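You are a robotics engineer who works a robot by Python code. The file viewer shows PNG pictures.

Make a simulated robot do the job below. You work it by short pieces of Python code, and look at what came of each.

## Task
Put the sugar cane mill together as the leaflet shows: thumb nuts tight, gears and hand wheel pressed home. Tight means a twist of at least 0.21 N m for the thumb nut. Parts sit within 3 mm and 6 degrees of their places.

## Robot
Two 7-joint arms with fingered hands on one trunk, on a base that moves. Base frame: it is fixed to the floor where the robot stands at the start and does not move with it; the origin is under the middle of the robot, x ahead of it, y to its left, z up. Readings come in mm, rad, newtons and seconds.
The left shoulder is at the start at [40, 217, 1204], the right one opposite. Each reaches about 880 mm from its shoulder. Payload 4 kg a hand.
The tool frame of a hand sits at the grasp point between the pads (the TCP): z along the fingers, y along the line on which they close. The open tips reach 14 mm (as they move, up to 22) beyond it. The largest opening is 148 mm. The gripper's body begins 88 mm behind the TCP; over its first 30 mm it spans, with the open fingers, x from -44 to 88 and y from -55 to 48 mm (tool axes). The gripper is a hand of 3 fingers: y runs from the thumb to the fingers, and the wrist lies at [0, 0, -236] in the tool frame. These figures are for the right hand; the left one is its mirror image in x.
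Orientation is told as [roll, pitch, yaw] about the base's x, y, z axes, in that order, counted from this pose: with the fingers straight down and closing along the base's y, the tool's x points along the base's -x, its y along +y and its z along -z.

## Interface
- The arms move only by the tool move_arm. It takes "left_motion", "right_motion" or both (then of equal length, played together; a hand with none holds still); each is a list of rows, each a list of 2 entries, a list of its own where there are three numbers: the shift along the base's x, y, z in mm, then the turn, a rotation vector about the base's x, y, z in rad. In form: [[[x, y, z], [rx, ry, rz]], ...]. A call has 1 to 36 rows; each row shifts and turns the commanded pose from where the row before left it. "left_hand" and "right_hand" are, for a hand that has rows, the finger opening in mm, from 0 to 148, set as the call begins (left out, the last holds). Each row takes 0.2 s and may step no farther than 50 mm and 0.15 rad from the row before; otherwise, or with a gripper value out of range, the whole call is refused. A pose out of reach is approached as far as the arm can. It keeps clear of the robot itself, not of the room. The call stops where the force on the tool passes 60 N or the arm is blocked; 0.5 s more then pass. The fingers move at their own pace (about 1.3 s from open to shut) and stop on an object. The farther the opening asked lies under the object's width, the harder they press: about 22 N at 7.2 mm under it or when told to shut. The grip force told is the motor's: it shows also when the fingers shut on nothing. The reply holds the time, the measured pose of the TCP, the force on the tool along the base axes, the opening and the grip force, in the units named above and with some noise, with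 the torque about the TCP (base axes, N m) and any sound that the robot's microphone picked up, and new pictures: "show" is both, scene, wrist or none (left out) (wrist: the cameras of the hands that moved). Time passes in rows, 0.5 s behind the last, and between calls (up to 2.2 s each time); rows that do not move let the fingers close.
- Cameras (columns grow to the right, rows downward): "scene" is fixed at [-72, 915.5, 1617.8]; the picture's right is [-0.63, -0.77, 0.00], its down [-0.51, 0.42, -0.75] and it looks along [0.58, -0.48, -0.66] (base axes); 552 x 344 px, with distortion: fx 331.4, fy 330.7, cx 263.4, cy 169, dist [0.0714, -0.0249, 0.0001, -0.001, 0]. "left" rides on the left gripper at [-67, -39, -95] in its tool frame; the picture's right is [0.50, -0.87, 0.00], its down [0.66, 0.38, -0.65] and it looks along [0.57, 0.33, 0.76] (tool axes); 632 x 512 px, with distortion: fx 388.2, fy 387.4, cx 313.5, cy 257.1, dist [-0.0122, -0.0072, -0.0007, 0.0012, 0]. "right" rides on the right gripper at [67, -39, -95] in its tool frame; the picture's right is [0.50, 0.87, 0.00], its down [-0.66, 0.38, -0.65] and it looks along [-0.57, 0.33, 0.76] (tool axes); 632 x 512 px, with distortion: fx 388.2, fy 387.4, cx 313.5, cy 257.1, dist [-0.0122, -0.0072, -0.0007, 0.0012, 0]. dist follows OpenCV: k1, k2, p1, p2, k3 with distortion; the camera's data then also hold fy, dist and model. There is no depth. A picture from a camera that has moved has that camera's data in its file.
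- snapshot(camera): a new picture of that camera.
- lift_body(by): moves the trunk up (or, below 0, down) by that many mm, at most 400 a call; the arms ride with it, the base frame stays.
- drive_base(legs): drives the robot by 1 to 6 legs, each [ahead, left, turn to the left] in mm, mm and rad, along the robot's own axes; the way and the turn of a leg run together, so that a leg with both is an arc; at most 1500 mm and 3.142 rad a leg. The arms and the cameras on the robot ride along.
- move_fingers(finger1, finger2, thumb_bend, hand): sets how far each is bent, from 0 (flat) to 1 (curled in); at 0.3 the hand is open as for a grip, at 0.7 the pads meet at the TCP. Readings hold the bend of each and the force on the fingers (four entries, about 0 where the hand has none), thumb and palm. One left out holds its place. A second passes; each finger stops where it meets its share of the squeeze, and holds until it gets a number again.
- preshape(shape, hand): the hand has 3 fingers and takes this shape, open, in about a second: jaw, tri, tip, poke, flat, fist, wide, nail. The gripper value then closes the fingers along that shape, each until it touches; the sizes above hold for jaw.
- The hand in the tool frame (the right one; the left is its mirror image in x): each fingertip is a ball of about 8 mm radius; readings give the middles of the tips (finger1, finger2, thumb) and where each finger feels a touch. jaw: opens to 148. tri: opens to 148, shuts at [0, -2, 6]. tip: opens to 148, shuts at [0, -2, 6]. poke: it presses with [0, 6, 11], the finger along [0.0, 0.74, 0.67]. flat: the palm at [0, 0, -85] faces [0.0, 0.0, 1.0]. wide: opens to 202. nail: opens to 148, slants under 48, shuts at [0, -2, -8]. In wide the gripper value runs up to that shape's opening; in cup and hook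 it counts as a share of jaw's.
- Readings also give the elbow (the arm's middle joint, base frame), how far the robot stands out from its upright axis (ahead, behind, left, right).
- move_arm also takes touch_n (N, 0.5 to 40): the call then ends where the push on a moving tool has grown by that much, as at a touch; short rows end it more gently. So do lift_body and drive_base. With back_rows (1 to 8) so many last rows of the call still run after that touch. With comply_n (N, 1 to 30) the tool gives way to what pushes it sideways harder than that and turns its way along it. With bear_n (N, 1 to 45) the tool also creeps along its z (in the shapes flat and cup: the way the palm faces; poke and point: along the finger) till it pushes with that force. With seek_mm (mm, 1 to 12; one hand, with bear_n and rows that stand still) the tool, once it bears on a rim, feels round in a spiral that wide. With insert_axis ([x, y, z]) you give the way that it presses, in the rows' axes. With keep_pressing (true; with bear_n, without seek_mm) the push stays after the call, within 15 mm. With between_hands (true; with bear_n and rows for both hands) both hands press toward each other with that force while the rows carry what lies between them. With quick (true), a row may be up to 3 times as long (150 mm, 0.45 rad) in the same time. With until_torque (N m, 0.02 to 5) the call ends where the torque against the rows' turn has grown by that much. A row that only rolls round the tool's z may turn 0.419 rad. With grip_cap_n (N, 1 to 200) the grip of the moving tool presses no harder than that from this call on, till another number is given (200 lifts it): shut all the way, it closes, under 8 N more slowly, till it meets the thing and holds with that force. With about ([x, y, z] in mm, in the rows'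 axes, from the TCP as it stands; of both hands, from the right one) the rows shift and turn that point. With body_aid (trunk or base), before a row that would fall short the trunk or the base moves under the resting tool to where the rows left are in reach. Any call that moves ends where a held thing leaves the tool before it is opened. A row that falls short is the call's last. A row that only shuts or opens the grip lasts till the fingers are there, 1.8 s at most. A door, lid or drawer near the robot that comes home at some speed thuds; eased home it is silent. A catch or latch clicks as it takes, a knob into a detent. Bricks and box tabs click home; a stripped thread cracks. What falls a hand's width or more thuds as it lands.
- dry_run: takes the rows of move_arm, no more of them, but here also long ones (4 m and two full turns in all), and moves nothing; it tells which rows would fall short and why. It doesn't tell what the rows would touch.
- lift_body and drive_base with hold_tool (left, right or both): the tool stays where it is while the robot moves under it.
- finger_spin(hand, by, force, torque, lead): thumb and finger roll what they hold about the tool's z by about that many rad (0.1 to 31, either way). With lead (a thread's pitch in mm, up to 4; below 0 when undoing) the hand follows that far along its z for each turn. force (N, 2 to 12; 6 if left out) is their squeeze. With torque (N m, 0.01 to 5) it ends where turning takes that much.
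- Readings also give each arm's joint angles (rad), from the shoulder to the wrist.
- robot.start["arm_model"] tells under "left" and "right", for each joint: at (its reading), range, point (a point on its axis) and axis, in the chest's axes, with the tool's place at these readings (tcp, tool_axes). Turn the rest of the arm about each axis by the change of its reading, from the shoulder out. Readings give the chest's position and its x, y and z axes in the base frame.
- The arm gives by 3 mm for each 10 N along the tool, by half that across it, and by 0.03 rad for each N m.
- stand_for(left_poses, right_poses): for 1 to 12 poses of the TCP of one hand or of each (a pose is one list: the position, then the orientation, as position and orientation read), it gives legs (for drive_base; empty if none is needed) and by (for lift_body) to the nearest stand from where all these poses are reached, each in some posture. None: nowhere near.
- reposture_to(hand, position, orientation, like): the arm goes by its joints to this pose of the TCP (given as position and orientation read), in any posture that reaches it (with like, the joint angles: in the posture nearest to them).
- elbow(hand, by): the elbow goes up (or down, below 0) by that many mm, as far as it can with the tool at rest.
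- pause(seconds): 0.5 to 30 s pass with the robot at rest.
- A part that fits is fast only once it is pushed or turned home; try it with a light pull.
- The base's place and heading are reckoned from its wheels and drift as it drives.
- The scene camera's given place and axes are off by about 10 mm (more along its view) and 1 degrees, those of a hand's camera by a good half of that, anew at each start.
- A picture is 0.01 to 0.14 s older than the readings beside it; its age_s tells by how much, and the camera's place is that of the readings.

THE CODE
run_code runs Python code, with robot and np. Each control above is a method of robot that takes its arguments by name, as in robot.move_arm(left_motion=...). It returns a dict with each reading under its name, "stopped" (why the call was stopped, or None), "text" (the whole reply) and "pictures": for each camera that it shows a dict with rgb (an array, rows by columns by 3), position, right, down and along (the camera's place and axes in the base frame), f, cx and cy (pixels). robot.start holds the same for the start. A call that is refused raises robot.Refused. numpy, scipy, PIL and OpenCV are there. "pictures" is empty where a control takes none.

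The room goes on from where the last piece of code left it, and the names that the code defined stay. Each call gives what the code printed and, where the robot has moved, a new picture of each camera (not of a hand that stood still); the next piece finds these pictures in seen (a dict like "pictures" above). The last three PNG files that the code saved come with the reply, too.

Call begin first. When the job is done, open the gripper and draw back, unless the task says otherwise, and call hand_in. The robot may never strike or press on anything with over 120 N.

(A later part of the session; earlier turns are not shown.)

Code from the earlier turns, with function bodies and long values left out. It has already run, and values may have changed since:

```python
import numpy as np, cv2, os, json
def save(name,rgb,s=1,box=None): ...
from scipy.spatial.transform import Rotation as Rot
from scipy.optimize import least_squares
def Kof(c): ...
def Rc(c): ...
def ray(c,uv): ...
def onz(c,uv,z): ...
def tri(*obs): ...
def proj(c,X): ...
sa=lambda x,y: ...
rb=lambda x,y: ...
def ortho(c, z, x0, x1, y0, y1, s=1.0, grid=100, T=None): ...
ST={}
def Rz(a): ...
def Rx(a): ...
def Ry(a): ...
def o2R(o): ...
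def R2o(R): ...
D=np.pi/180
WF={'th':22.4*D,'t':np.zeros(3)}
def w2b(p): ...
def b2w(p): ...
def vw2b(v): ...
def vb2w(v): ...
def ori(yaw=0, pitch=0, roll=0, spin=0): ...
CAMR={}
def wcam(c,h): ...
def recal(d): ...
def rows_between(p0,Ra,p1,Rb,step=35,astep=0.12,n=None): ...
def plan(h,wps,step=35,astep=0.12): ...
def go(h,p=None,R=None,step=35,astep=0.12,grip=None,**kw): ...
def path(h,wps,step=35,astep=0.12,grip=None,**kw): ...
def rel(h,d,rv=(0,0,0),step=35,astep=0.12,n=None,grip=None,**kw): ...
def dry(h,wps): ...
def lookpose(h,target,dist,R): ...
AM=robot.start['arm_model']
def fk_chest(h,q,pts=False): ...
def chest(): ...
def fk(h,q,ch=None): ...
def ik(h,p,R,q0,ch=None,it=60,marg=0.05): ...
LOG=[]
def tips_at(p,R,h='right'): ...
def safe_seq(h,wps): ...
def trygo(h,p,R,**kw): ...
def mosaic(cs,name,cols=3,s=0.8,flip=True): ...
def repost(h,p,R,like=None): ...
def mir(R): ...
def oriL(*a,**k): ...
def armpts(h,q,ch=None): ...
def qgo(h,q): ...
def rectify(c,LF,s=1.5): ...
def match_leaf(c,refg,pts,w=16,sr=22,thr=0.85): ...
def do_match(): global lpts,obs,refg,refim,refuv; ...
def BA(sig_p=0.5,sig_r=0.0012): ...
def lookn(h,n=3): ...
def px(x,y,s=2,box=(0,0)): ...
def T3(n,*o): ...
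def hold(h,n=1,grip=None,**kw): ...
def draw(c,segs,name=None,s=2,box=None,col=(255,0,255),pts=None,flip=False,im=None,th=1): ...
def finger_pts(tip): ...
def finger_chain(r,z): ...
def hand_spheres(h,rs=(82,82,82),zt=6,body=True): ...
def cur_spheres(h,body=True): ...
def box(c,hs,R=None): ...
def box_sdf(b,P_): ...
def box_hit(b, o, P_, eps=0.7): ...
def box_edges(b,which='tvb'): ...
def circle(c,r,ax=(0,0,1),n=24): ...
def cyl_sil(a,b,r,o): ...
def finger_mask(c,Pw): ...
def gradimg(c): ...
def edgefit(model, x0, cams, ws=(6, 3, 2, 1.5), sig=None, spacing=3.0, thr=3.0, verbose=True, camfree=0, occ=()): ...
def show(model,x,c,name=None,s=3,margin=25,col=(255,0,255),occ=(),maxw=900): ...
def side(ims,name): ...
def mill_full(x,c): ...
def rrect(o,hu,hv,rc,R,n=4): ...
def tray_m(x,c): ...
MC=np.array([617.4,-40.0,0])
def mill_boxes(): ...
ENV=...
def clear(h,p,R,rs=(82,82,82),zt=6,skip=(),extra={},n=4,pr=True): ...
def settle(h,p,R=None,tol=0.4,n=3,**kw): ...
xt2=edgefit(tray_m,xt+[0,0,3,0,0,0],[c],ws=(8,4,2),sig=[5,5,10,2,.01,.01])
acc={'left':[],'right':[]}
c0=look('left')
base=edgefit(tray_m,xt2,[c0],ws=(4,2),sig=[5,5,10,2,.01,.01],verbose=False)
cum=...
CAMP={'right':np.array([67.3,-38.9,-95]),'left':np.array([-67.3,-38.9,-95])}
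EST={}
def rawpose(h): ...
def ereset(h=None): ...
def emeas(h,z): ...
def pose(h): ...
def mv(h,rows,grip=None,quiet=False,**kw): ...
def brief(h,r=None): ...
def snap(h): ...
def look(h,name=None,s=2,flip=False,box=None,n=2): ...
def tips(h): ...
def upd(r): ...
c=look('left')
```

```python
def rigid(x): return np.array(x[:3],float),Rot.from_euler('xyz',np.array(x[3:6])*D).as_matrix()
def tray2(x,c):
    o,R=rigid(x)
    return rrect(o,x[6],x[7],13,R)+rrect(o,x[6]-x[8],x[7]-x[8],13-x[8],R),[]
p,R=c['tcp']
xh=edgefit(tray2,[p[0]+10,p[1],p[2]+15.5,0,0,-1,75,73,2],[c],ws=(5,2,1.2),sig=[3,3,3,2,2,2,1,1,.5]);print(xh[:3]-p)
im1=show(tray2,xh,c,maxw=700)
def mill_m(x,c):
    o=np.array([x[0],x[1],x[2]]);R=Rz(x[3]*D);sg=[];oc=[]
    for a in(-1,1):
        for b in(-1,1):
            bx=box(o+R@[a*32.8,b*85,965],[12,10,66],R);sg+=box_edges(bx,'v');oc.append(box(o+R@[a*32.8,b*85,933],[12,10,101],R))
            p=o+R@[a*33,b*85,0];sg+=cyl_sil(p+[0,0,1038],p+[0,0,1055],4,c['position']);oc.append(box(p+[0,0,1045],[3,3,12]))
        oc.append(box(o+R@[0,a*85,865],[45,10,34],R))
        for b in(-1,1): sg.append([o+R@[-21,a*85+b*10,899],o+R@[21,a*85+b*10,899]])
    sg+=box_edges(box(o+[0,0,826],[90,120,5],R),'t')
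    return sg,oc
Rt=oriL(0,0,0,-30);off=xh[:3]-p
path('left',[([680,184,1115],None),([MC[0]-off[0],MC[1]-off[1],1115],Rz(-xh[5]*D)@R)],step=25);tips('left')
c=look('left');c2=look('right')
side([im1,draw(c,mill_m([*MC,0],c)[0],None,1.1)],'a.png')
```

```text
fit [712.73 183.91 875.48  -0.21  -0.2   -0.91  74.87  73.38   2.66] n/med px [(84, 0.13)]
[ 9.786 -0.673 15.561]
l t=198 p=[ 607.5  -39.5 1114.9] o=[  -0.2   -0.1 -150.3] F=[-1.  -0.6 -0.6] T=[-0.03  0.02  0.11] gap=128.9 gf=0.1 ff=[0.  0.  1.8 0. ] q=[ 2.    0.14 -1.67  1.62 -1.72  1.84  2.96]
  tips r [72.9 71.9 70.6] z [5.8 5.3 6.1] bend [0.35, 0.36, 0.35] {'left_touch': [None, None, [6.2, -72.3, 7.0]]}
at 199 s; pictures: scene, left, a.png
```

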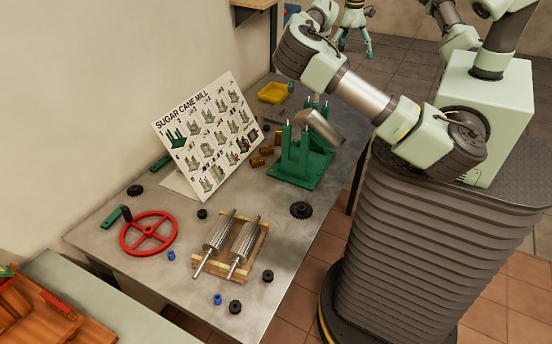

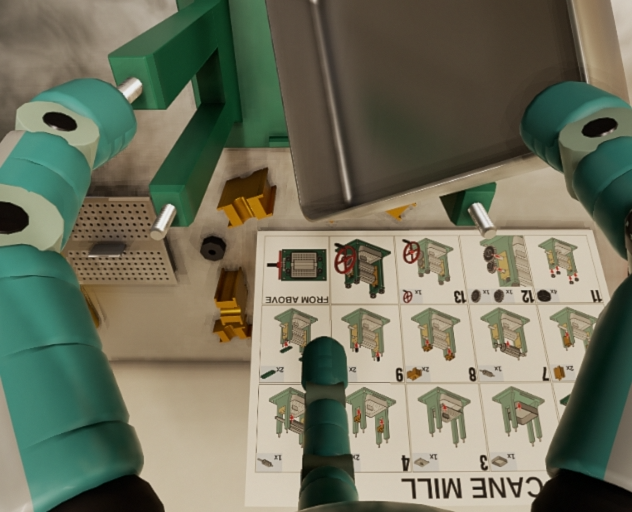

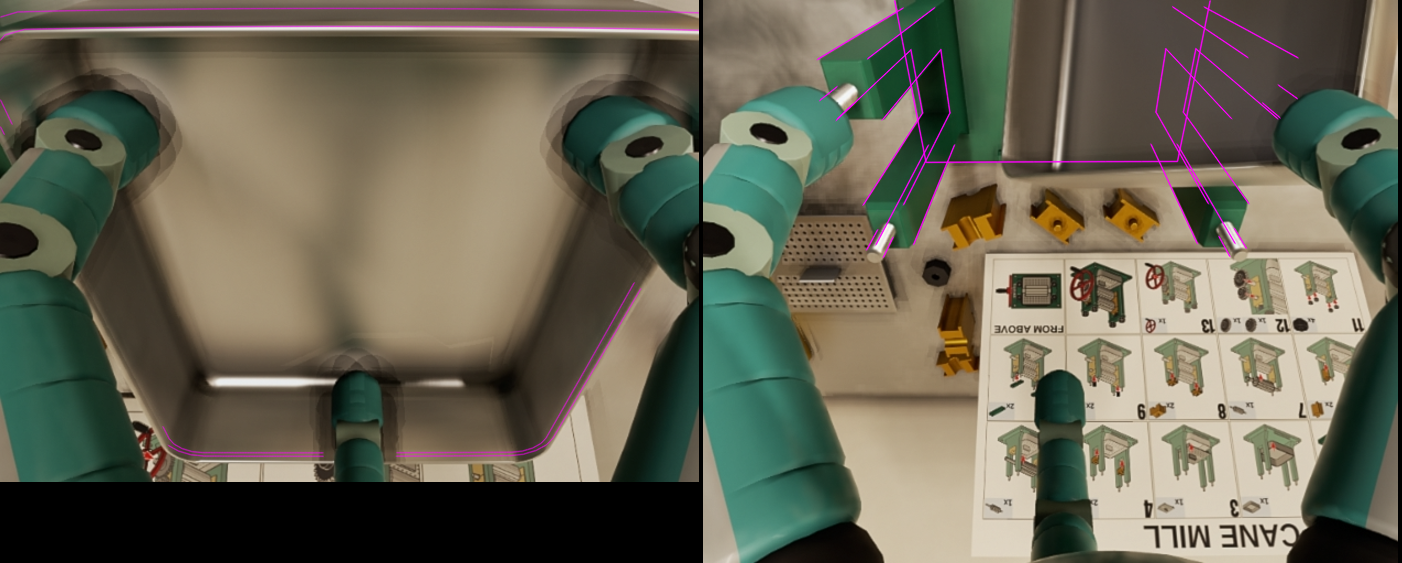

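```python
cs=look('scene');c=look('left');c2=look('right');tips('left');brief('left');brief('right')
save('a.png',cs['rgb'],7,(240,60,380,200));save('b.png',c2['rgb'],2);save('c.png',c['rgb'],1.5)
```

```text
tips r [72.9 71.9 70.6] z [5.8 5.3 6.1] bend [0.35, 0.36, 0.35] {}
l t=198 p=[ 608.   -39.5 1115.3] o=[  -0.2   -0.1 -150.3] F=[-1.  -0.6 -0.6] T=[-0.03  0.02  0.11] gap=128.9 gf=0.1 ff=[0.  0.  1.8 0. ] q=[ 2.    0.14 -1.67  1.62 -1.72  1.84  2.96]
r t=198 p=[ 598.5 -331.7 1150. ] o=[-0.1  0.3 30.2] F=[ 0.3 -0.3  0.3] T=[-0.01 -0.03  0.01] gap=146.8 gf=0.0 ff=[0. 0. 0. 0.] q=[ 2.24  0.99 -1.89  1.84 -1.9   2.14  1.12]
at 199 s; pictures: a.png, b.png, c.png
```

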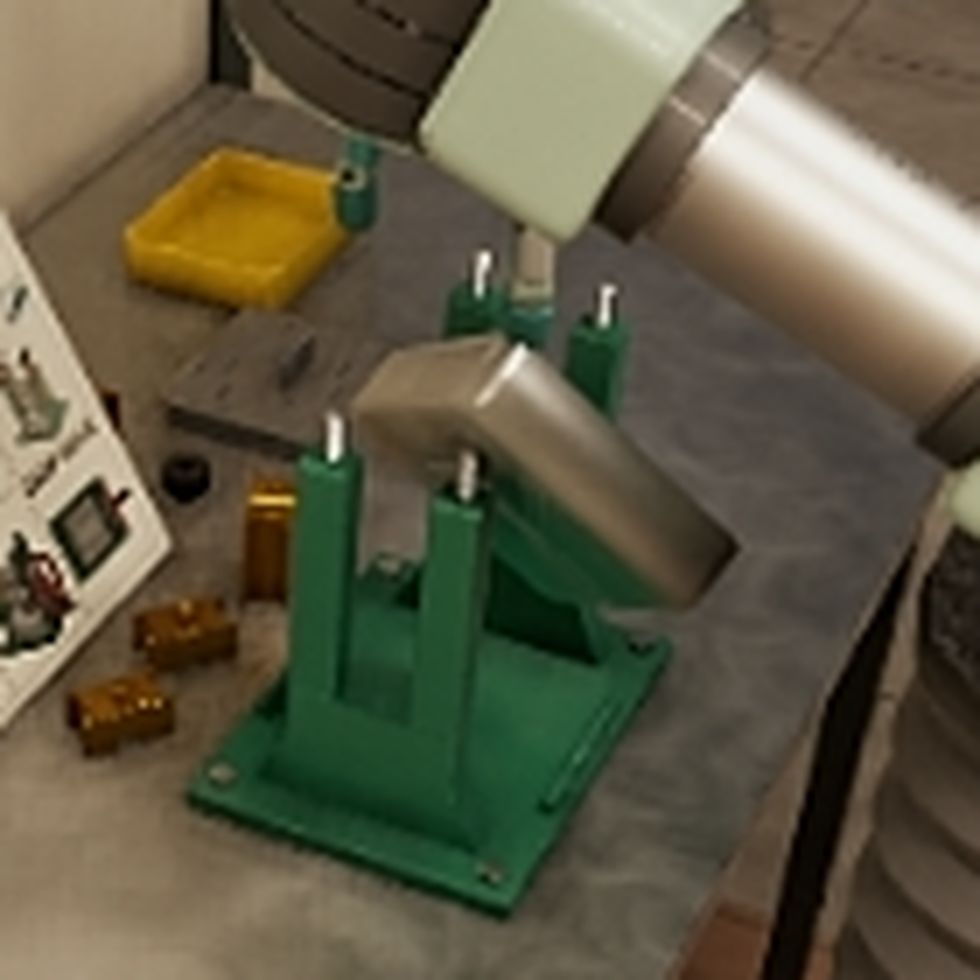

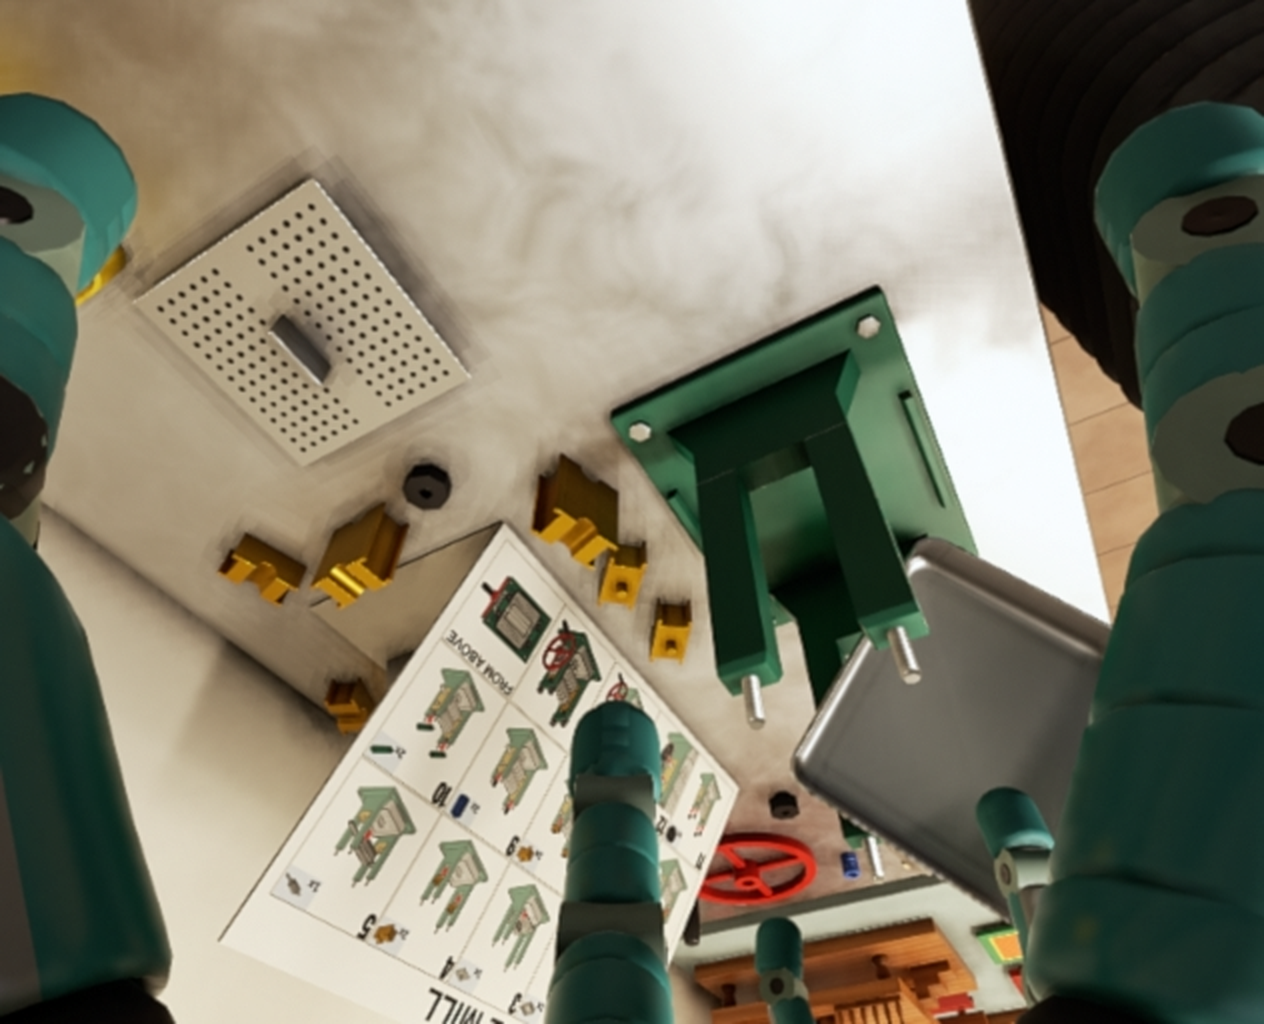

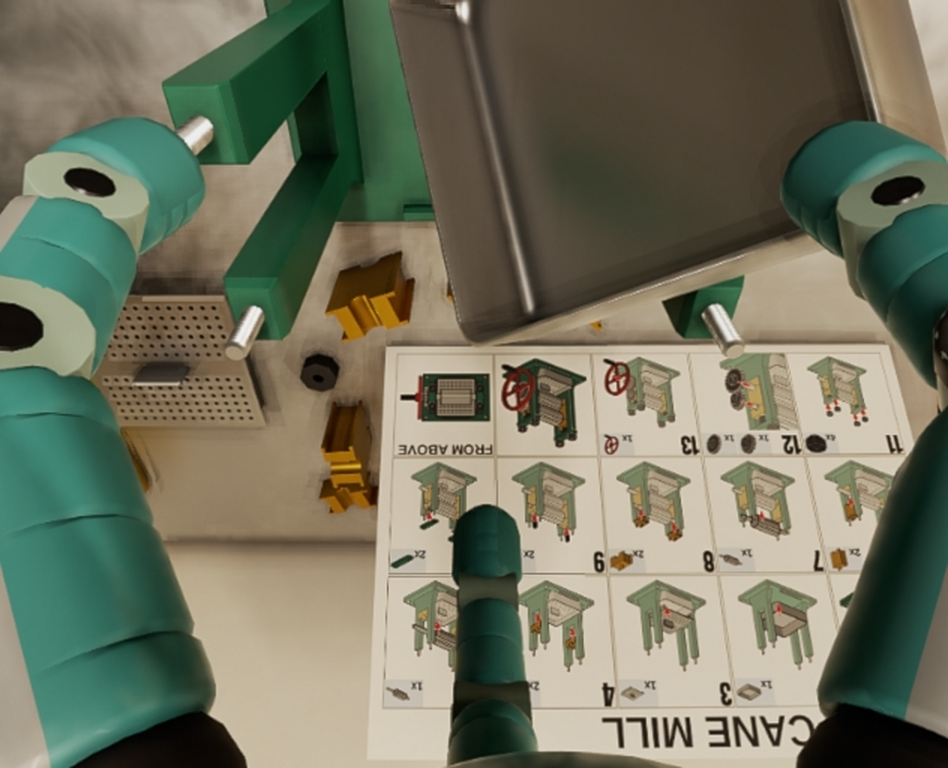

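```python
pL,RL=pose('left');th=pL+RL@np.array([0,-70.6,6]);print('thumb',th,'contact',pL+RL@np.array([6.2,-72.3,7]))
rr,e=tri((c,px(470,341,1.5)),(c2,px(795,772)));print(rr,e)
cs_=cs
print(tri((c2,px(930,540)),(c,px(385,-30,1.5))))
def f(x):
    o,R=rigid(x);L=lambda a,b,z=0:o+R@[a,b,z];r=[]
    r+=list(proj(c,L(71,-69))-px(470,341,1.5));r+=list(proj(c2,L(71,-69))-px(795,772));r+=list(proj(c2,L(-71,-69))-px(928,540))
    def onl(cam,a,b,uv):
        A_,B_=proj(cam,a),proj(cam,b);d=(B_-A_)/np.linalg.norm(B_-A_);w=np.array(uv)-A_;return d[0]*w[1]-d[1]*w[0]
    r.append(onl(c,L(60,-73),L(0,-73),px(391,10,1.5)));r.append(onl(c,L(75,-60),L(75,30),px(810,250,1.5)))
    r.append(onl(c2,L(75,-60),L(75,30),px(1000,920)));r.append(onl(c2,L(-75,-60),L(-75,30),px(1108,625)))
    r+=list((L(62,60,-8)-th)*0.3)
    return r
s=least_squares(f,[550,-20,1050,30,-30,-10]);print(s.x,np.round(s.fun,1))
def tray3(x,c):
    o,R=rigid(x);return rrect(o,74.5,72.7,13,R),[]
xp=edgefit(tray3,s.x,[c,c2],ws=(5,3,2),occ=list(mill_boxes().values()))
def tray4(x,c):
    o,R=rigid(x);return rrect(o,74.5,72.7,13,R)+rrect(o+R@[0,0,-36],72,70,11,R),[]
side([show(tray4,xp,c,maxw=600),show(tray4,xp,c2,maxw=500),show(tray4,xp,cs,s=5,maxw=500)],'a.png')
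o,R=rigid(xp);print(R,[ (o+R@[a*72,b*70,0]).round() for a in(1,-1) for b in(1,-1)])
print('stud in tray frame',R.T@(MC+[-33,85,1057.5]-o),'thumb',R.T@(th-o))
```

```text
thumb [ 572.983   21.792 1109.629] contact [ 577.522   26.345 1108.63 ]
[ 660.588  -44.067 1036.838] [1.218 1.218]
(array([555.284, -75.612, 946.745]), array([1.51, 1.51]))
[ 565.529  -24.679 1032.197   49.223  -38.858   15.938] [ 0.1 -0.1 -2.6  0.9  1.8  0.7 -0.   1.5 -3.3  0.1  0.7  1.  -2.2]
fit [ 565.2   -23.49 1029.01   47.6   -39.81   14.99] n/med px [(58, 0.41), (50, 0.68)]
[[ 0.742 -0.631 -0.226]
 [ 0.199  0.529 -0.825]
 [ 0.64   0.567  0.518]] [array([ 574.,   28., 1115.]), array([ 663.,  -46., 1035.]), array([ 468.,   -1., 1023.]), array([556., -75., 943.])]
stud in tray frame [ 46.099  40.277 -46.088] thumb [66.388 64.777  2.642]
at 199 s; pictures: a.png
```

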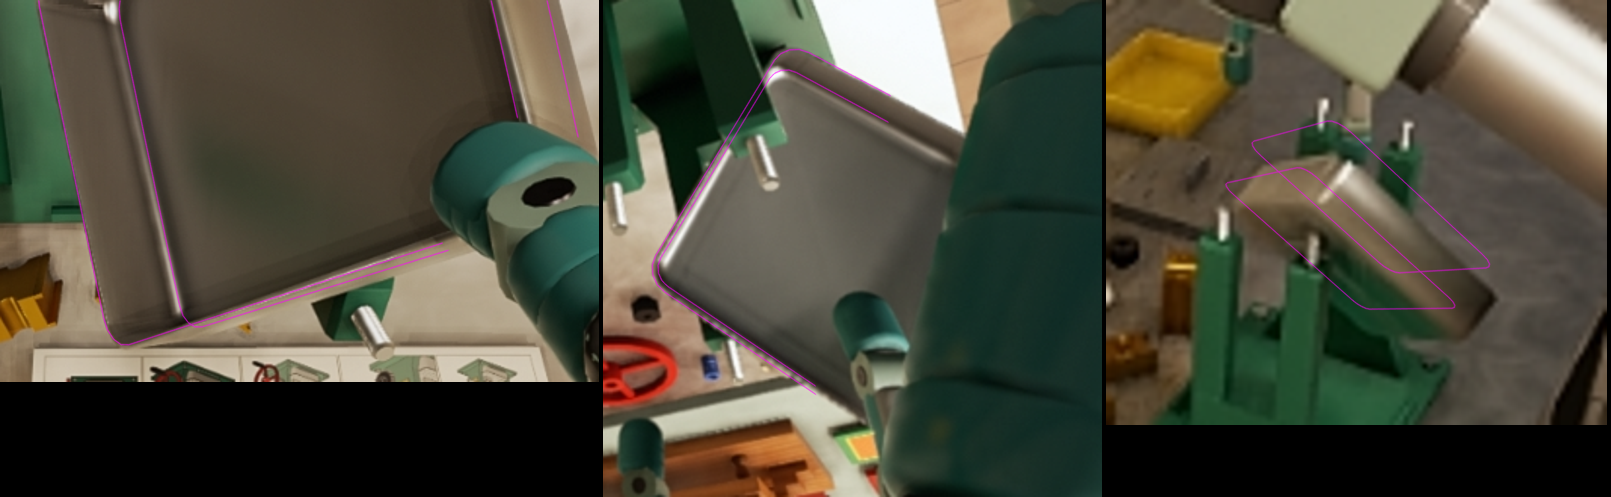

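```python
def frame(z,y):
    z=np.array(z,float);z/=np.linalg.norm(z);y=np.array(y,float);y=y-z*(y@z);y/=np.linalg.norm(y);return np.array([np.cross(y,z),y,z]).T
def handdist(pR,RR,rsR,pL,RL,rsL):
    a=hand_spheres('right',rsR);b=hand_spheres('left',rsL);A_=a[:,:3]@RR.T+pR;B_=b[:,:3]@RL.T+pL
    return (np.linalg.norm(A_[:,None]-B_[None],axis=2)-a[:,3:4]-b[:,3][None]).min().round(1)
oT,RT=rigid(xp)
col={'column':box([170,0,800],[210,180,290])}
for name,loc,yd in [('front,fingers in',[-73.5,0,-12],RT[:,0]),('front,thumb in',[-73.5,15,-12],-RT[:,0]),('front15,fingers in',[-73.5,15,-12],RT[:,0]),('left,fingers in',[-20,71.5,-12],-RT[:,1]),('left,thumb in',[-20,71.5,-12],RT[:,1])]:
    Rg=frame(-RT[:,2],yd);pg=oT+RT@loc;print(name,pg.round(),(R2o(Rg)/D).round(),'hands',handdist(pg,Rg,(28,)*3,pL,RL,(72,)*3));clear('right',pg,Rg,(28,)*3,extra=col)
    print(safe_seq('right',[([520,-300,1150],None),(pg-Rg[:,2]*110,Rg),(pg,Rg)]))
```

```text
front,fingers in [513. -28. 976.] [ 51.  35. -40.] hands 58.5
[(13.4, 'column', 'cam'), (26.5, 'post-1-1', 'f2'), (43.2, 'stud-1-1', 'palm'), (66.9, 'post-11', 'f2')]
right hand would fall short: row 2, 3 (row 2: joint 3, 4, 7 at its end (1 is at the shoulder); short by 20.0 mm and 0.14 rad; another posture of the arm reaches the last pose; with body_aid the robot looks for a place from which the rows are in reach)
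front,thumb in [504. -20. 984.] [-51. -35. 140.] hands 58.7
[(2.0, 'post-1-1', 'cam'), (12.9, 'stud-1-1', 'cam'), (25.5, 'column', 'wrist'), (55.1, 'post-11', 'th')]
right hand would fall short: row 2, 3 (row 2: joint 4 at its end (1 is at the shoulder); short by 138.0 mm and 1.134 rad; the last pose is in reach with the trunk moved by 50.0 mm; with body_aid the robot looks for a place from which the rows are in reach)
front15,fingers in [504. -20. 984.] [ 51.  35. -40.] hands 58.7
[(4.0, 'column', 'cam'), (38.8, 'post-1-1', 'f2'), (52.7, 'stud-1-1', 'palm'), (64.7, 'post-11', 'f2')]
right hand would fall short: row 2, 3 (row 2: joint 4, 7 at its end (1 is at the shoulder); short by 29.0 mm and 0.227 rad; the last pose is in reach with the trunk moved by 50.0 mm; with body_aid the robot looks for a place from which the rows are in reach)
left,fingers in [ 508.   20. 1051.] [ -48.   40. -165.] hands 11.5
[(34.7, 'post-11', 'f1'), (36.1, 'stud-11', 'f1'), (56.5, 'column', 'wrist'), (72.7, 'stud-1-1', 'palm')]
right hand would fall short: row 2, 3 (row 2: joint 3, 7 at its end (1 is at the shoulder); short by 80.0 mm and 1.065 rad; the last pose is in reach with the trunk moved by 100.0 mm; with body_aid the robot looks for a place from which the rows are in reach)
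left,thumb in [ 508.   20. 1051.] [ 48. -40.  15.] hands 36.1
[(43.2, 'post-11', 'th'), (53.1, 'stud-11', 'th'), (56.5, 'column', 'wrist'), (70.9, 'post-1-1', 'th')]
right hand would fall short: row 2, 3 (row 2: joint 4 at its end (1 is at the shoulder); short by 67.0 mm and 0.279 rad; the last pose is in reach with the trunk moved by 100.0 mm; with body_aid the robot looks for a place from which the rows are in reach)
at 199 s; pictures: scene
```

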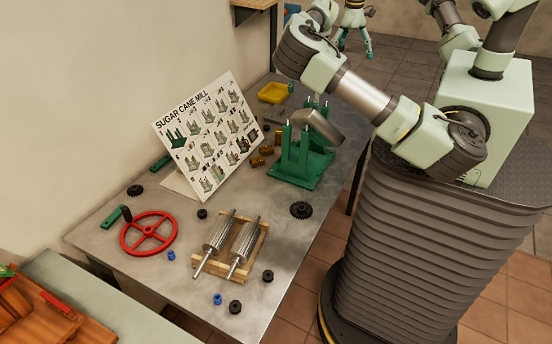

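```python
def tray_boxes(o,R):
    return {'tfloor':box(o+R@[0,0,-35],[75,73,1.5],R),'twF':box(o+R@[-73.5,0,-18],[1.5,73,18],R),'twB':box(o+R@[73.5,0,-18],[1.5,73,18],R),'twL':box(o+R@[0,71.5,-18],[75,1.5,18],R),'twR':box(o+R@[0,-71.5,-18],[75,1.5,18],R)}
TB=tray_boxes(oT,RT);qR=np.array(ST['right_joint angles']);rgR=np.array(AM['right']['range'])
out=[]
for wall,nv,tv_,base_ in [('F',RT[:,0],RT[:,1],[-73.5,0,0]),('L',-RT[:,1],RT[:,0],[0,71.5,0])]:
  for s_ in(-30,-10,10,30):
    for al in(-20,0,15,25,35):
      for sg in(1,-1):
        z=-RT[:,2]*np.cos(al*D)+tv_*np.sin(al*D);Rg=frame(z,nv*sg);pg=oT+RT@base_+tv_*s_-RT[:,2]*16-z*6
        cl=min(clear('right',pg-z*b,Rg,(30,)*3,extra=col,pr=False) for b in(0,30,60))
        if cl<8: continue
        hd=handdist(pg,Rg,(30,)*3,pL,RL,(72,)*3);ct=clear('right',pg,Rg,(30,)*3,extra=TB,pr=False,skip=tuple(ENV))
        q,e1,e2=ik('right',pg,Rg,qR,marg=0.1)
        if e1<2 and e2<.01: out.append((wall,s_,al,sg,cl,hd,ct,pg.round().tolist(),q.round(2).tolist()))
for o_ in out: print(o_)
```

```text
('F', -30, 0, -1, 10.0, np.float64(61.7), 5.0, [532.0, -46.0, 960.0], [1.25, 0.98, -1.69, 2.41, -2.42, 0.52, 0.94])
('F', 10, 15, 1, 8.6, np.float64(59.7), 2.3, [508.0, -25.0, 981.0], [1.49, 0.93, -2.04, 2.32, -0.97, 0.05, 2.9])
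('F', 30, 15, 1, 8.1, np.float64(58.4), -0.7, [495.0, -15.0, 993.0], [1.61, 0.87, -2.18, 2.39, -0.86, -0.1, 2.9])
('F', 30, 25, 1, 8.7, np.float64(60.1), -2.0, [496.0, -15.0, 992.0], [1.04, 0.95, -1.5, 2.24, -1.0, 0.42, 2.69])
('L', -30, -20, 1, 27.9, np.float64(17.9), 0.1, [502.0, 17.0, 1046.0], [2.29, 0.38, -2.47, 2.36, 1.29, 0.06, 2.9])
('L', -30, -20, -1, 51.0, np.float64(17.9), 5.0, [502.0, 17.0, 1046.0], [1.55, 0.68, -1.51, 2.35, -1.85, 0.98, 2.29])
('L', -10, -20, -1, 36.6, np.float64(5.5), 5.0, [517.0, 21.0, 1059.0], [1.57, 0.66, -1.48, 2.29, -1.78, 1.0, 2.23])
('L', 10, -20, -1, 26.2, np.float64(-4.9), 5.0, [531.0, 25.0, 1072.0], [1.58, 0.64, -1.46, 2.23, -1.72, 1.03, 2.17])
('L', 30, -20, -1, 20.1, np.float64(-10.7), 5.0, [546.0, 29.0, 1085.0], [1.6, 0.62, -1.43, 2.17, -1.68, 1.06, 2.11])
at 199 s; pictures: none, as the robot has not moved
```

```python
def wallgrasp(oT,RT,s_=-33,al=-18,dep=17):
    z=-RT[:,2]*np.cos(al*D)+RT[:,0]*np.sin(al*D);Rg=frame(z,RT[:,1]);pg=oT+RT@[s_,71.5,-dep]-z*6;return pg,Rg
pg,Rg=wallgrasp(oT,RT);z=Rg[:,2];print(pg,z,R2o(Rg)/D,[handdist(pg-z*b,Rg,(33,)*3,pL,RL,(72,)*3) for b in(0,30,60,90,120)])
dry('right',[([540,-260,1160],Rg),(pg-z*70,Rg),(pg,Rg)])
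```

```text
[ 499.512   17.463 1043.785] [-0.014  0.723 -0.69 ] [ 39.407 -26.666  29.787] [np.float64(23.6), np.float64(14.7), np.float64(13.7), np.float64(17.4), np.float64(10.3)]
every row is in reach
right fingertips at the last pose, as now bent (base frame): [[382.0, 172.0, 1032.0], [459.0, 272.0, 1096.0], [517.0, 191.0, 994.0]]
at 199 s; pictures: scene
```

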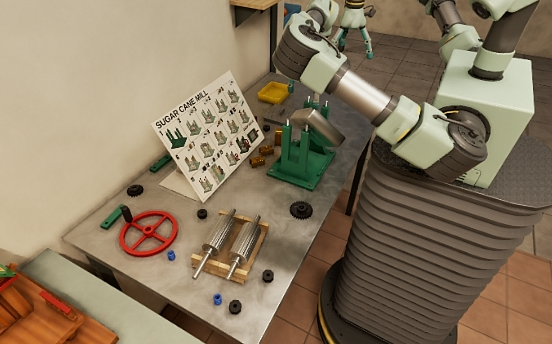

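```python
def sweep(h,wps,rs,extra={},skip=(),other=None,start=None,zt=6):
    p,R=start or pose(h);res=[]
    for w in wps:
        p1=p if w[0] is None else np.array(w[0],float);R1=R if w[1] is None else w[1];rv=Rot.from_matrix(R1@R.T).as_rotvec()
        n=max(2,int(np.linalg.norm(p1-p)/8),int(np.linalg.norm(rv)/0.08));best=(1e9,);hd=1e9;S_=hand_spheres(h,rs,zt)
        for t in np.linspace(0,1,n+1):
            pp=p+(p1-p)*t;RR=Rot.from_rotvec(rv*t).as_matrix()@R;Pw=S_[:,:3]@RR.T+pp
            for k,b in {**ENV,**extra}.items():
                if any(k.startswith(s) for s in skip): continue
                d=box_sdf(b,Pw)-S_[:,3];i=d.argmin();best=min(best,(round(float(d[i]),1),k,['f1','f2','th','palm','cam','wrist'][int(S_[i,4])],round(float(t),2)))
            if other:
                o_='left' if h=='right' else 'right';b=cur_spheres(o_);po,Ro=pose(o_);B_=b[:,:3]@Ro.T+po
                hd=min(hd,float((np.linalg.norm(Pw[:,None]-B_[None],axis=2)-S_[:,3:4]-b[:,3][None]).min().round(1)))
        res.append(best+((hd,) if other else ()));p,R=p1,R1
    print(res);return min(r[0] for r in res)
for al in(-18,-12,-6):
    pg,Rg=wallgrasp(oT,RT,-35,al);z=Rg[:,2]
    wps=[([500,-230,1085],Rg),(pg-z*60+[0,-40,-10],Rg),(pg-z*55,Rg),(pg,Rg)]
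    sweep('right',wps,(30,)*3,{**col,**TB},other=True);print(safe_seq('right',wps))
```

```text
[(87.9, 'column', 'f1', 1.0, 97.4), (38.5, 'stud-1-1', 'th', 1.0, 24.9), (21.9, 'twL', 'f2', 1.0, 14.2), (5.0, 'twL', 'f1', 0.83, 15.0)]
every row is in reach
[(85.8, 'column', 'f1', 1.0, 100.6), (43.5, 'post-1-1', 'th', 0.8, 39.5), (25.7, 'twL', 'f2', 1.0, 26.3), (5.0, 'twL', 'f1', 0.83, 25.9)]
every row is in reach
[(83.9, 'column', 'f1', 1.0, 103.6), (39.0, 'column', 'f1', 1.0, 45.5), (29.0, 'twL', 'f2', 1.0, 38.5), (5.0, 'twL', 'f2', 0.67, 36.5)]
right hand would fall short: row 2, 3, 4 (row 2: joint 4 at its end (1 is at the shoulder); short by 58.0 mm and 0.0 rad; the last pose is in reach with the trunk moved by 50.0 mm; with body_aid the robot looks for a place from which the rows are in reach)
at 199 s; pictures: scene
```

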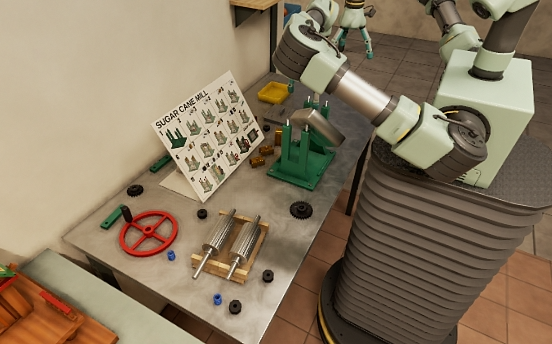

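```python
pg,Rg=wallgrasp(oT,RT,-35,-12);z=Rg[:,2]
hold('right',1,56,quiet=True)
path('right',[([500,-230,1085],Rg),(pg-z*60+[0,-40,-10],Rg)],step=20,astep=0.08)
brief('left')
c3=look('right');c=look('left')
xp2=edgefit(tray3,xp,[c,c3],ws=(8,4,2),occ=list(mill_boxes().values()))
side([show(tray4,xp2,c3,maxw=900),show(tray4,xp2,c,maxw=500)],'a.png')
```

```text
r t=206 p=[ 493.   -68.8 1071. ] o=[ 41.4 -31.1  25.3] F=[-0.3 -0.3  0. ] T=[-0.04 -0.   -0.02] gap=54.6 gf=0.1 ff=[0. 0. 0. 0.] q=[ 1.78  1.04 -1.72  2.52 -1.65  0.74  2.17]
l t=206 p=[ 608.   -39.5 1115.3] o=[  -0.1    0.  -150.2] F=[ 0.6 -1.3 -1. ] T=[-0.05  0.01  0.08] gap=127.6 gf=0.1 ff=[0. 0. 2. 0.] q=[ 2.    0.14 -1.67  1.62 -1.72  1.84  2.96]
fit [ 563.68  -26.22 1030.76   43.73  -34.51   20.93] n/med px [(31, 0.68), (61, 0.15)]
at 207 s; pictures: scene, right, a.png
```

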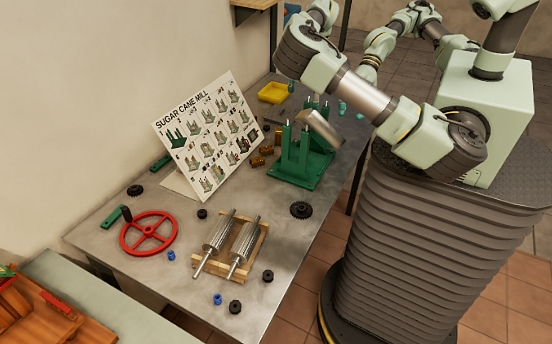

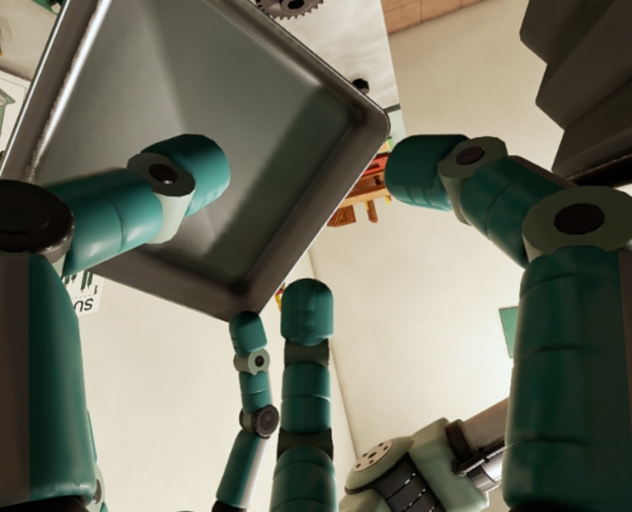

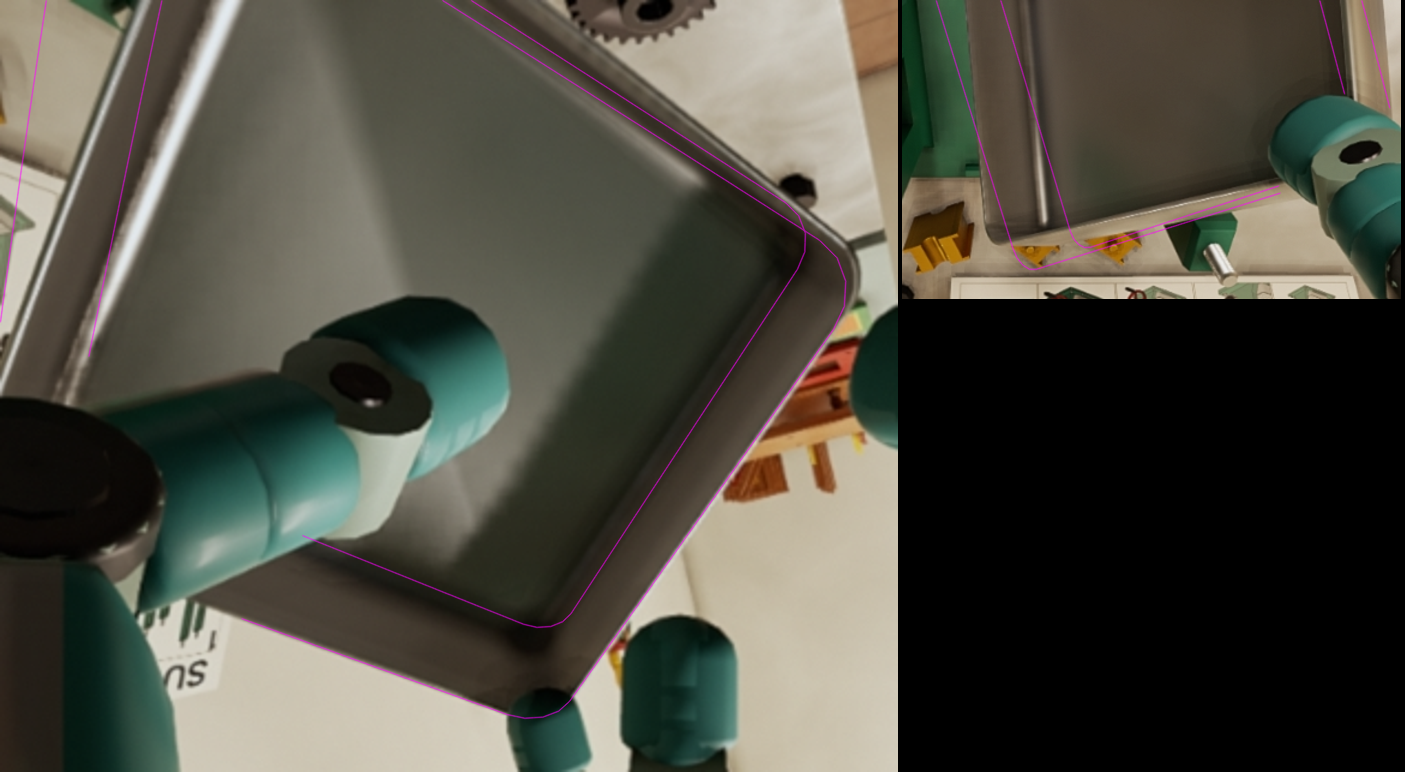

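```python
def onl(cam,a,b,uv):
    o,d=ray(cam,uv);n=np.cross(a-o,b-o);return 388*(n@d)/np.linalg.norm(n)
def f(x):
    o,R=rigid(x);L=lambda a,b,z=0:o+R@[a,b,z];r=[]
    for uv in[(53,0),(0,170)]: r.append(onl(c3,L(60,-73),L(-60,-73),uv))
    for uv in[(252,0),(380,107)]: r.append(onl(c3,L(-75,-60),L(-75,60),uv))
    for uv in[(95,273),(225,319)]: r.append(onl(c3,L(75,-60),L(75,60),uv))
    for uv in[(380,150),(268,303)]: r.append(onl(c3,L(-60,73),L(60,73),uv))
    return r
s=least_squares(f,xp);print(s.x,np.round(s.fun,1))
xp2=edgefit(tray3,s.x,[c,c3],ws=(4,2),occ=list(mill_boxes().values()))
side([show(tray4,xp2,c3,maxw=900),show(tray4,xp2,c,maxw=500)],'a.png')
oT,RT=rigid(xp2);TB=tray_boxes(oT,RT)
print('stud in tray frame',RT.T@(MC+[-33,85,1057.5]-oT),'thumb',RT.T@(th-oT))
for al in(-18,-12):
    pg,Rg=wallgrasp(oT,RT,-33,al,19);pg=pg+Rg[:,1]*4;z=Rg[:,2];print(pg,R2o(Rg)/D)
    wps=[(pg-z*50,Rg),(pg,Rg)]
    sweep('right',wps,(35,)*3,{**col,**TB},other=True);print(safe_seq('right',wps))
```

```text
[ 554.968  -20.368 1027.938   43.98   -37.238    9.489] [-1.5  1.8 -1.9  2.  -0.1  0.3  0.5 -0.5]
fit [ 554.94  -19.37 1026.78   46.32  -38.43    6.28] n/med px [(53, 0.19), (76, 0.66)]
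stud in tray frame [ 47.547  43.034 -42.92 ] thumb [69.071 63.744  7.023]
[ 495.868   36.258 1043.008] [ 38.725 -25.086  20.566]
[(19.2, 'twL', 'f2', 1.0, 22.7), (6.0, 'tfloor', 'th', 1.0, 22.7)]
every row is in reach
[ 495.34    36.081 1042.719] [ 40.714 -29.703  16.248]
[(22.4, 'twL', 'f2', 1.0, 35.9), (6.0, 'tfloor', 'th', 1.0, 38.7)]
right hand would fall short: row 1, 2 (row 1: joint 4 at its end (1 is at the shoulder); short by 62.0 mm and 0.157 rad; the last pose is in reach with the trunk moved by -100.0 mm; with body_aid the robot looks for a place from which the rows are in reach)
at 207 s; pictures: scene, a.png
```

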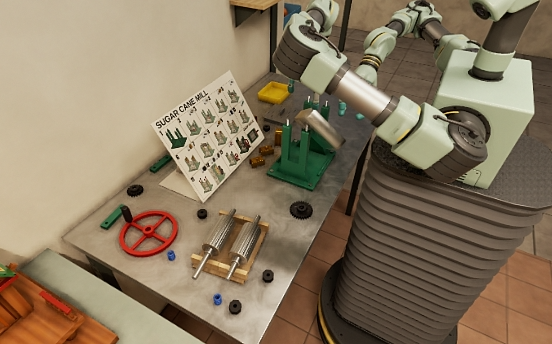

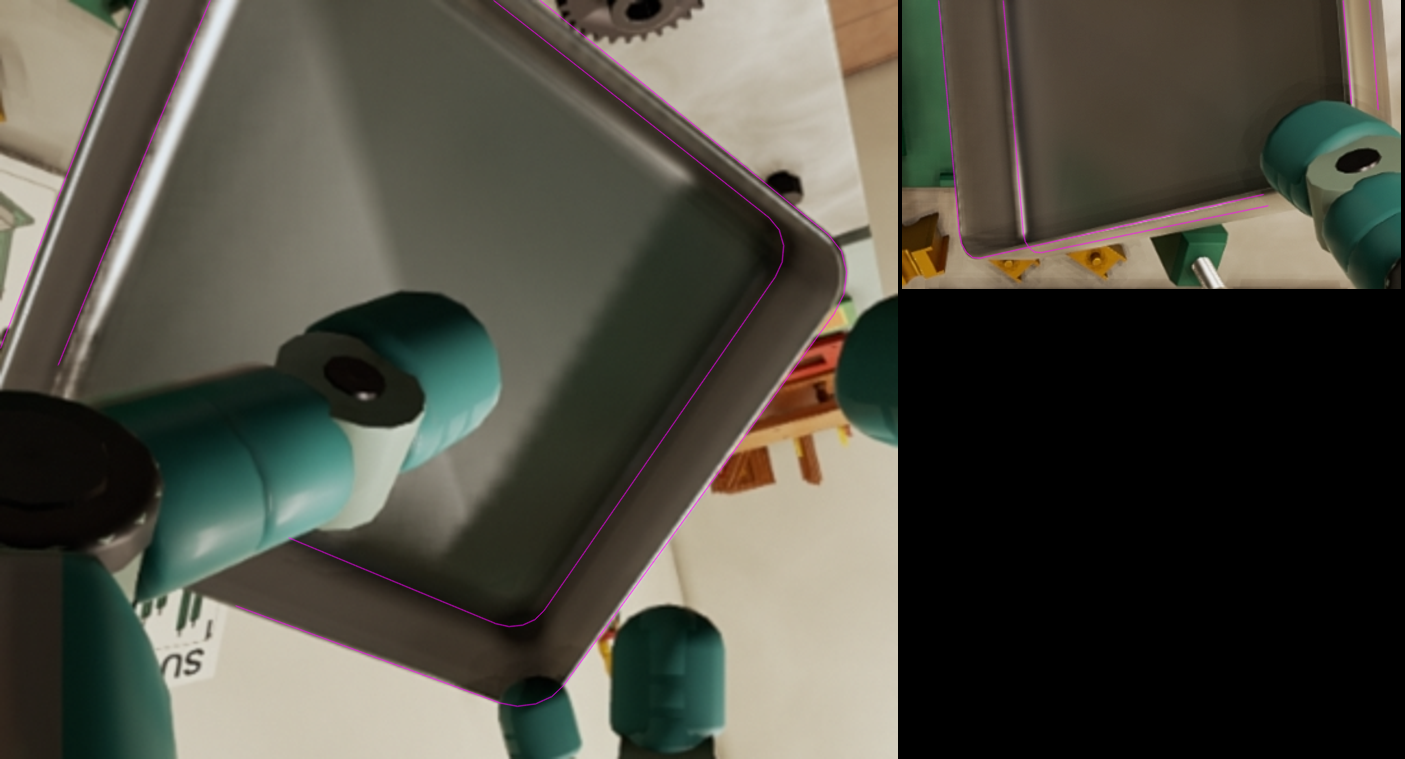

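```python
pg,Rg=wallgrasp(oT,RT,-33,-18,19);pg=pg+Rg[:,1]*4;z=Rg[:,2]
rows=plan('right',[(pg-z*50,Rg)],25,0.1);rows+=rows_between(pg-z*50,Rg,pg,Rg,17)
r=mv('right',rows)
if not r['stopped'] and np.linalg.norm(pose('right')[0]-pg)<6:
    hold('right',1,0);tips('right');brief('left')
c3=look('right')
```

```text
r t=209 p=[ 496.    37.3 1042.3] o=[ 39.2 -25.2  20.8] F=[ 0.9 -0.3  0.6] T=[-0.02  0.03  0.04] gap=54.8 gf=0.0 ff=[0.1 0.1 0.  0. ] q=[ 1.61  0.6  -1.61  2.47 -2.22  0.97  2.82]
r t=211 p=[ 496.    37.6 1042.3] o=[ 39.2 -25.2  20.8] F=[-0.6 -0.1 -0.5] T=[-0.03  0.05 -0.02] gap=2.7 gf=22.5 ff=[5.6 0.  5.1 0. ] q=[ 1.61  0.6  -1.61  2.47 -2.22  0.97  2.82]
  tips r [ 6.2  8.  11.3] z [7.  6.1 6.2] bend [0.7, 0.7, 0.68] {'right_touch': [[3.5, 1.4, 6.4], None, [0.0, -5.0, 5.8]]}
l t=211 p=[ 608.   -39.5 1115.3] o=[   0.1   -0.2 -150. ] F=[-1.4 -1.4  1. ] T=[0.08 0.04 0.15] gap=127.5 gf=0.0 ff=[0.1 0.  2.8 0. ] q=[ 1.99  0.14 -1.66  1.63 -1.74  1.84  2.98]
at 211 s; pictures: scene, right
```

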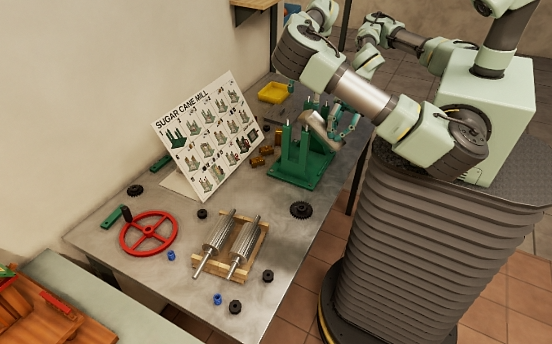

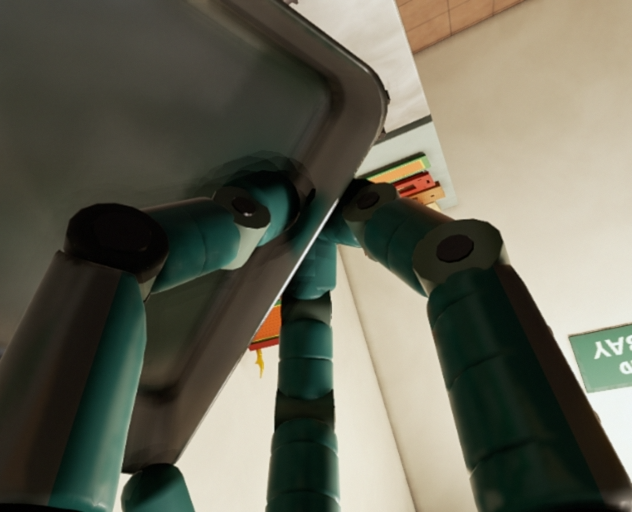

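```python
r=upd(robot.pause(seconds=1.0));brief('right',r);tips('right');brief('left');tips('left')
```

```text
r t=212 p=[ 496.1   37.9 1042.1] o=[ 39.1 -25.2  20.8] F=[-0.4  0.6 -0.5] T=[0. 0. 0.] gap=2.2 gf=21.3 ff=[ 0.1  0.  20.8  0. ] q=[ 1.61  0.6  -1.61  2.47 -2.23  0.97  2.82]
  tips r [6.4 7.  9.3] z [4.5 4.3 4.3] bend [0.71, 0.71, 0.69] {'right_touch': [None, None, [0.0, -3.6, 6.3]]}
l t=212 p=[ 608.   -39.5 1115.3] o=[   0.1   -0.2 -150.1] F=[-0.  -2.2  0.8] T=[0.07 0.1  0.13] gap=128.0 gf=0.2 ff=[0.  0.  3.7 0.1] q=[ 1.99  0.14 -1.66  1.62 -1.74  1.84  2.97]
  tips r [72.9 71.9 72.1] z [5.8 5.3 7.3] bend [0.35, 0.36, 0.35] {'left_touch': [None, None, [4.4, -77.1, 10.3]]}
at 212 s; pictures: scene
```

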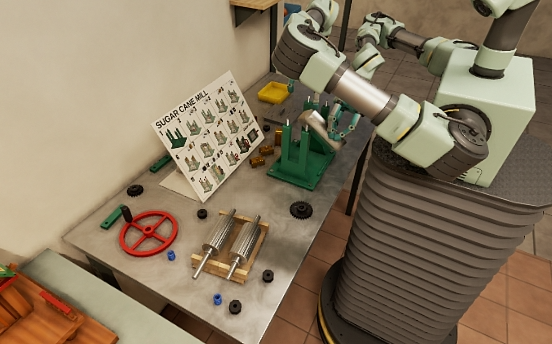

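```python
rel('left',RT[:,2]*8+[0,0,3],step=3);tips('left');brief('right');tips('right')
c3=look('right');c=look('left')
```

```text
l t=214 p=[ 605.4  -45.3 1122.5] o=[   0.2   -0.2 -150.1] F=[-0.2 -0.  -0.1] T=[-0.01  0.01  0.  ] gap=127.6 gf=0.1 ff=[0.  0.  0.  0.1] q=[ 2.    0.13 -1.66  1.61 -1.73  1.84  2.97]
  tips r [72.9 71.9 72.8] z [5.8 5.3 4.5] bend [0.35, 0.36, 0.35] {}
r t=214 p=[ 496.1   37.9 1042.1] o=[ 39.3 -25.   20.7] F=[ 0.2 -0.7  0.1] T=[0.06 0.12 0.  ] gap=2.1 gf=21.4 ff=[ 2.9  0.1 25.   0. ] q=[ 1.61  0.6  -1.61  2.47 -2.23  0.96  2.82]
  tips r [5.4 8.5 8.7] z [3.2 5.1 6.4] bend [0.72, 0.71, 0.69] {'right_touch': [[20.0, 9.2, -7.2], None, [-2.4, -6.4, 5.0]]}
at 214 s; pictures: scene, left
```

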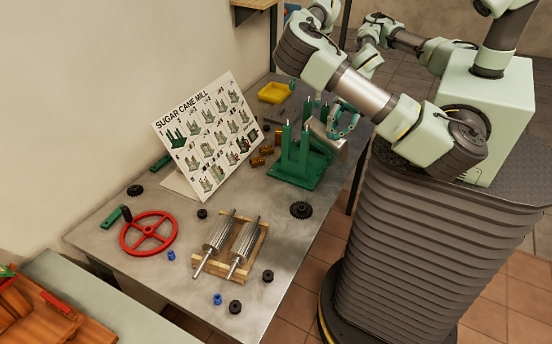

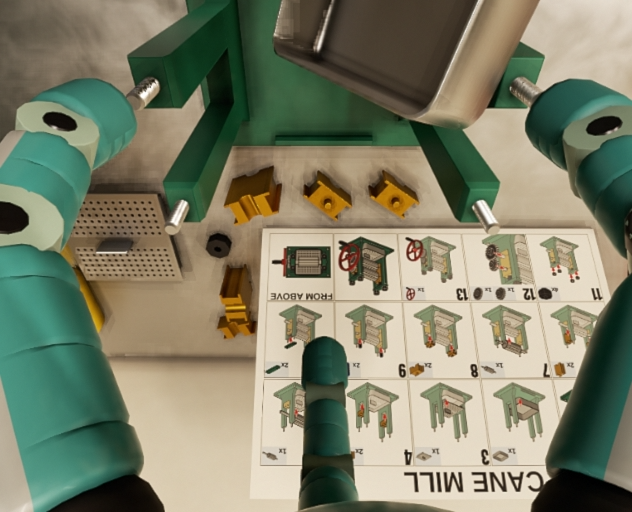

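```python
cs=look('scene')
save('a.png',c3['rgb'],2);save('b.png',c['rgb'],3,(200,0,600,200));save('c.png',cs['rgb'],6,(250,70,380,200))
```

```text
at 214 s; pictures: a.png, b.png, c.png
```

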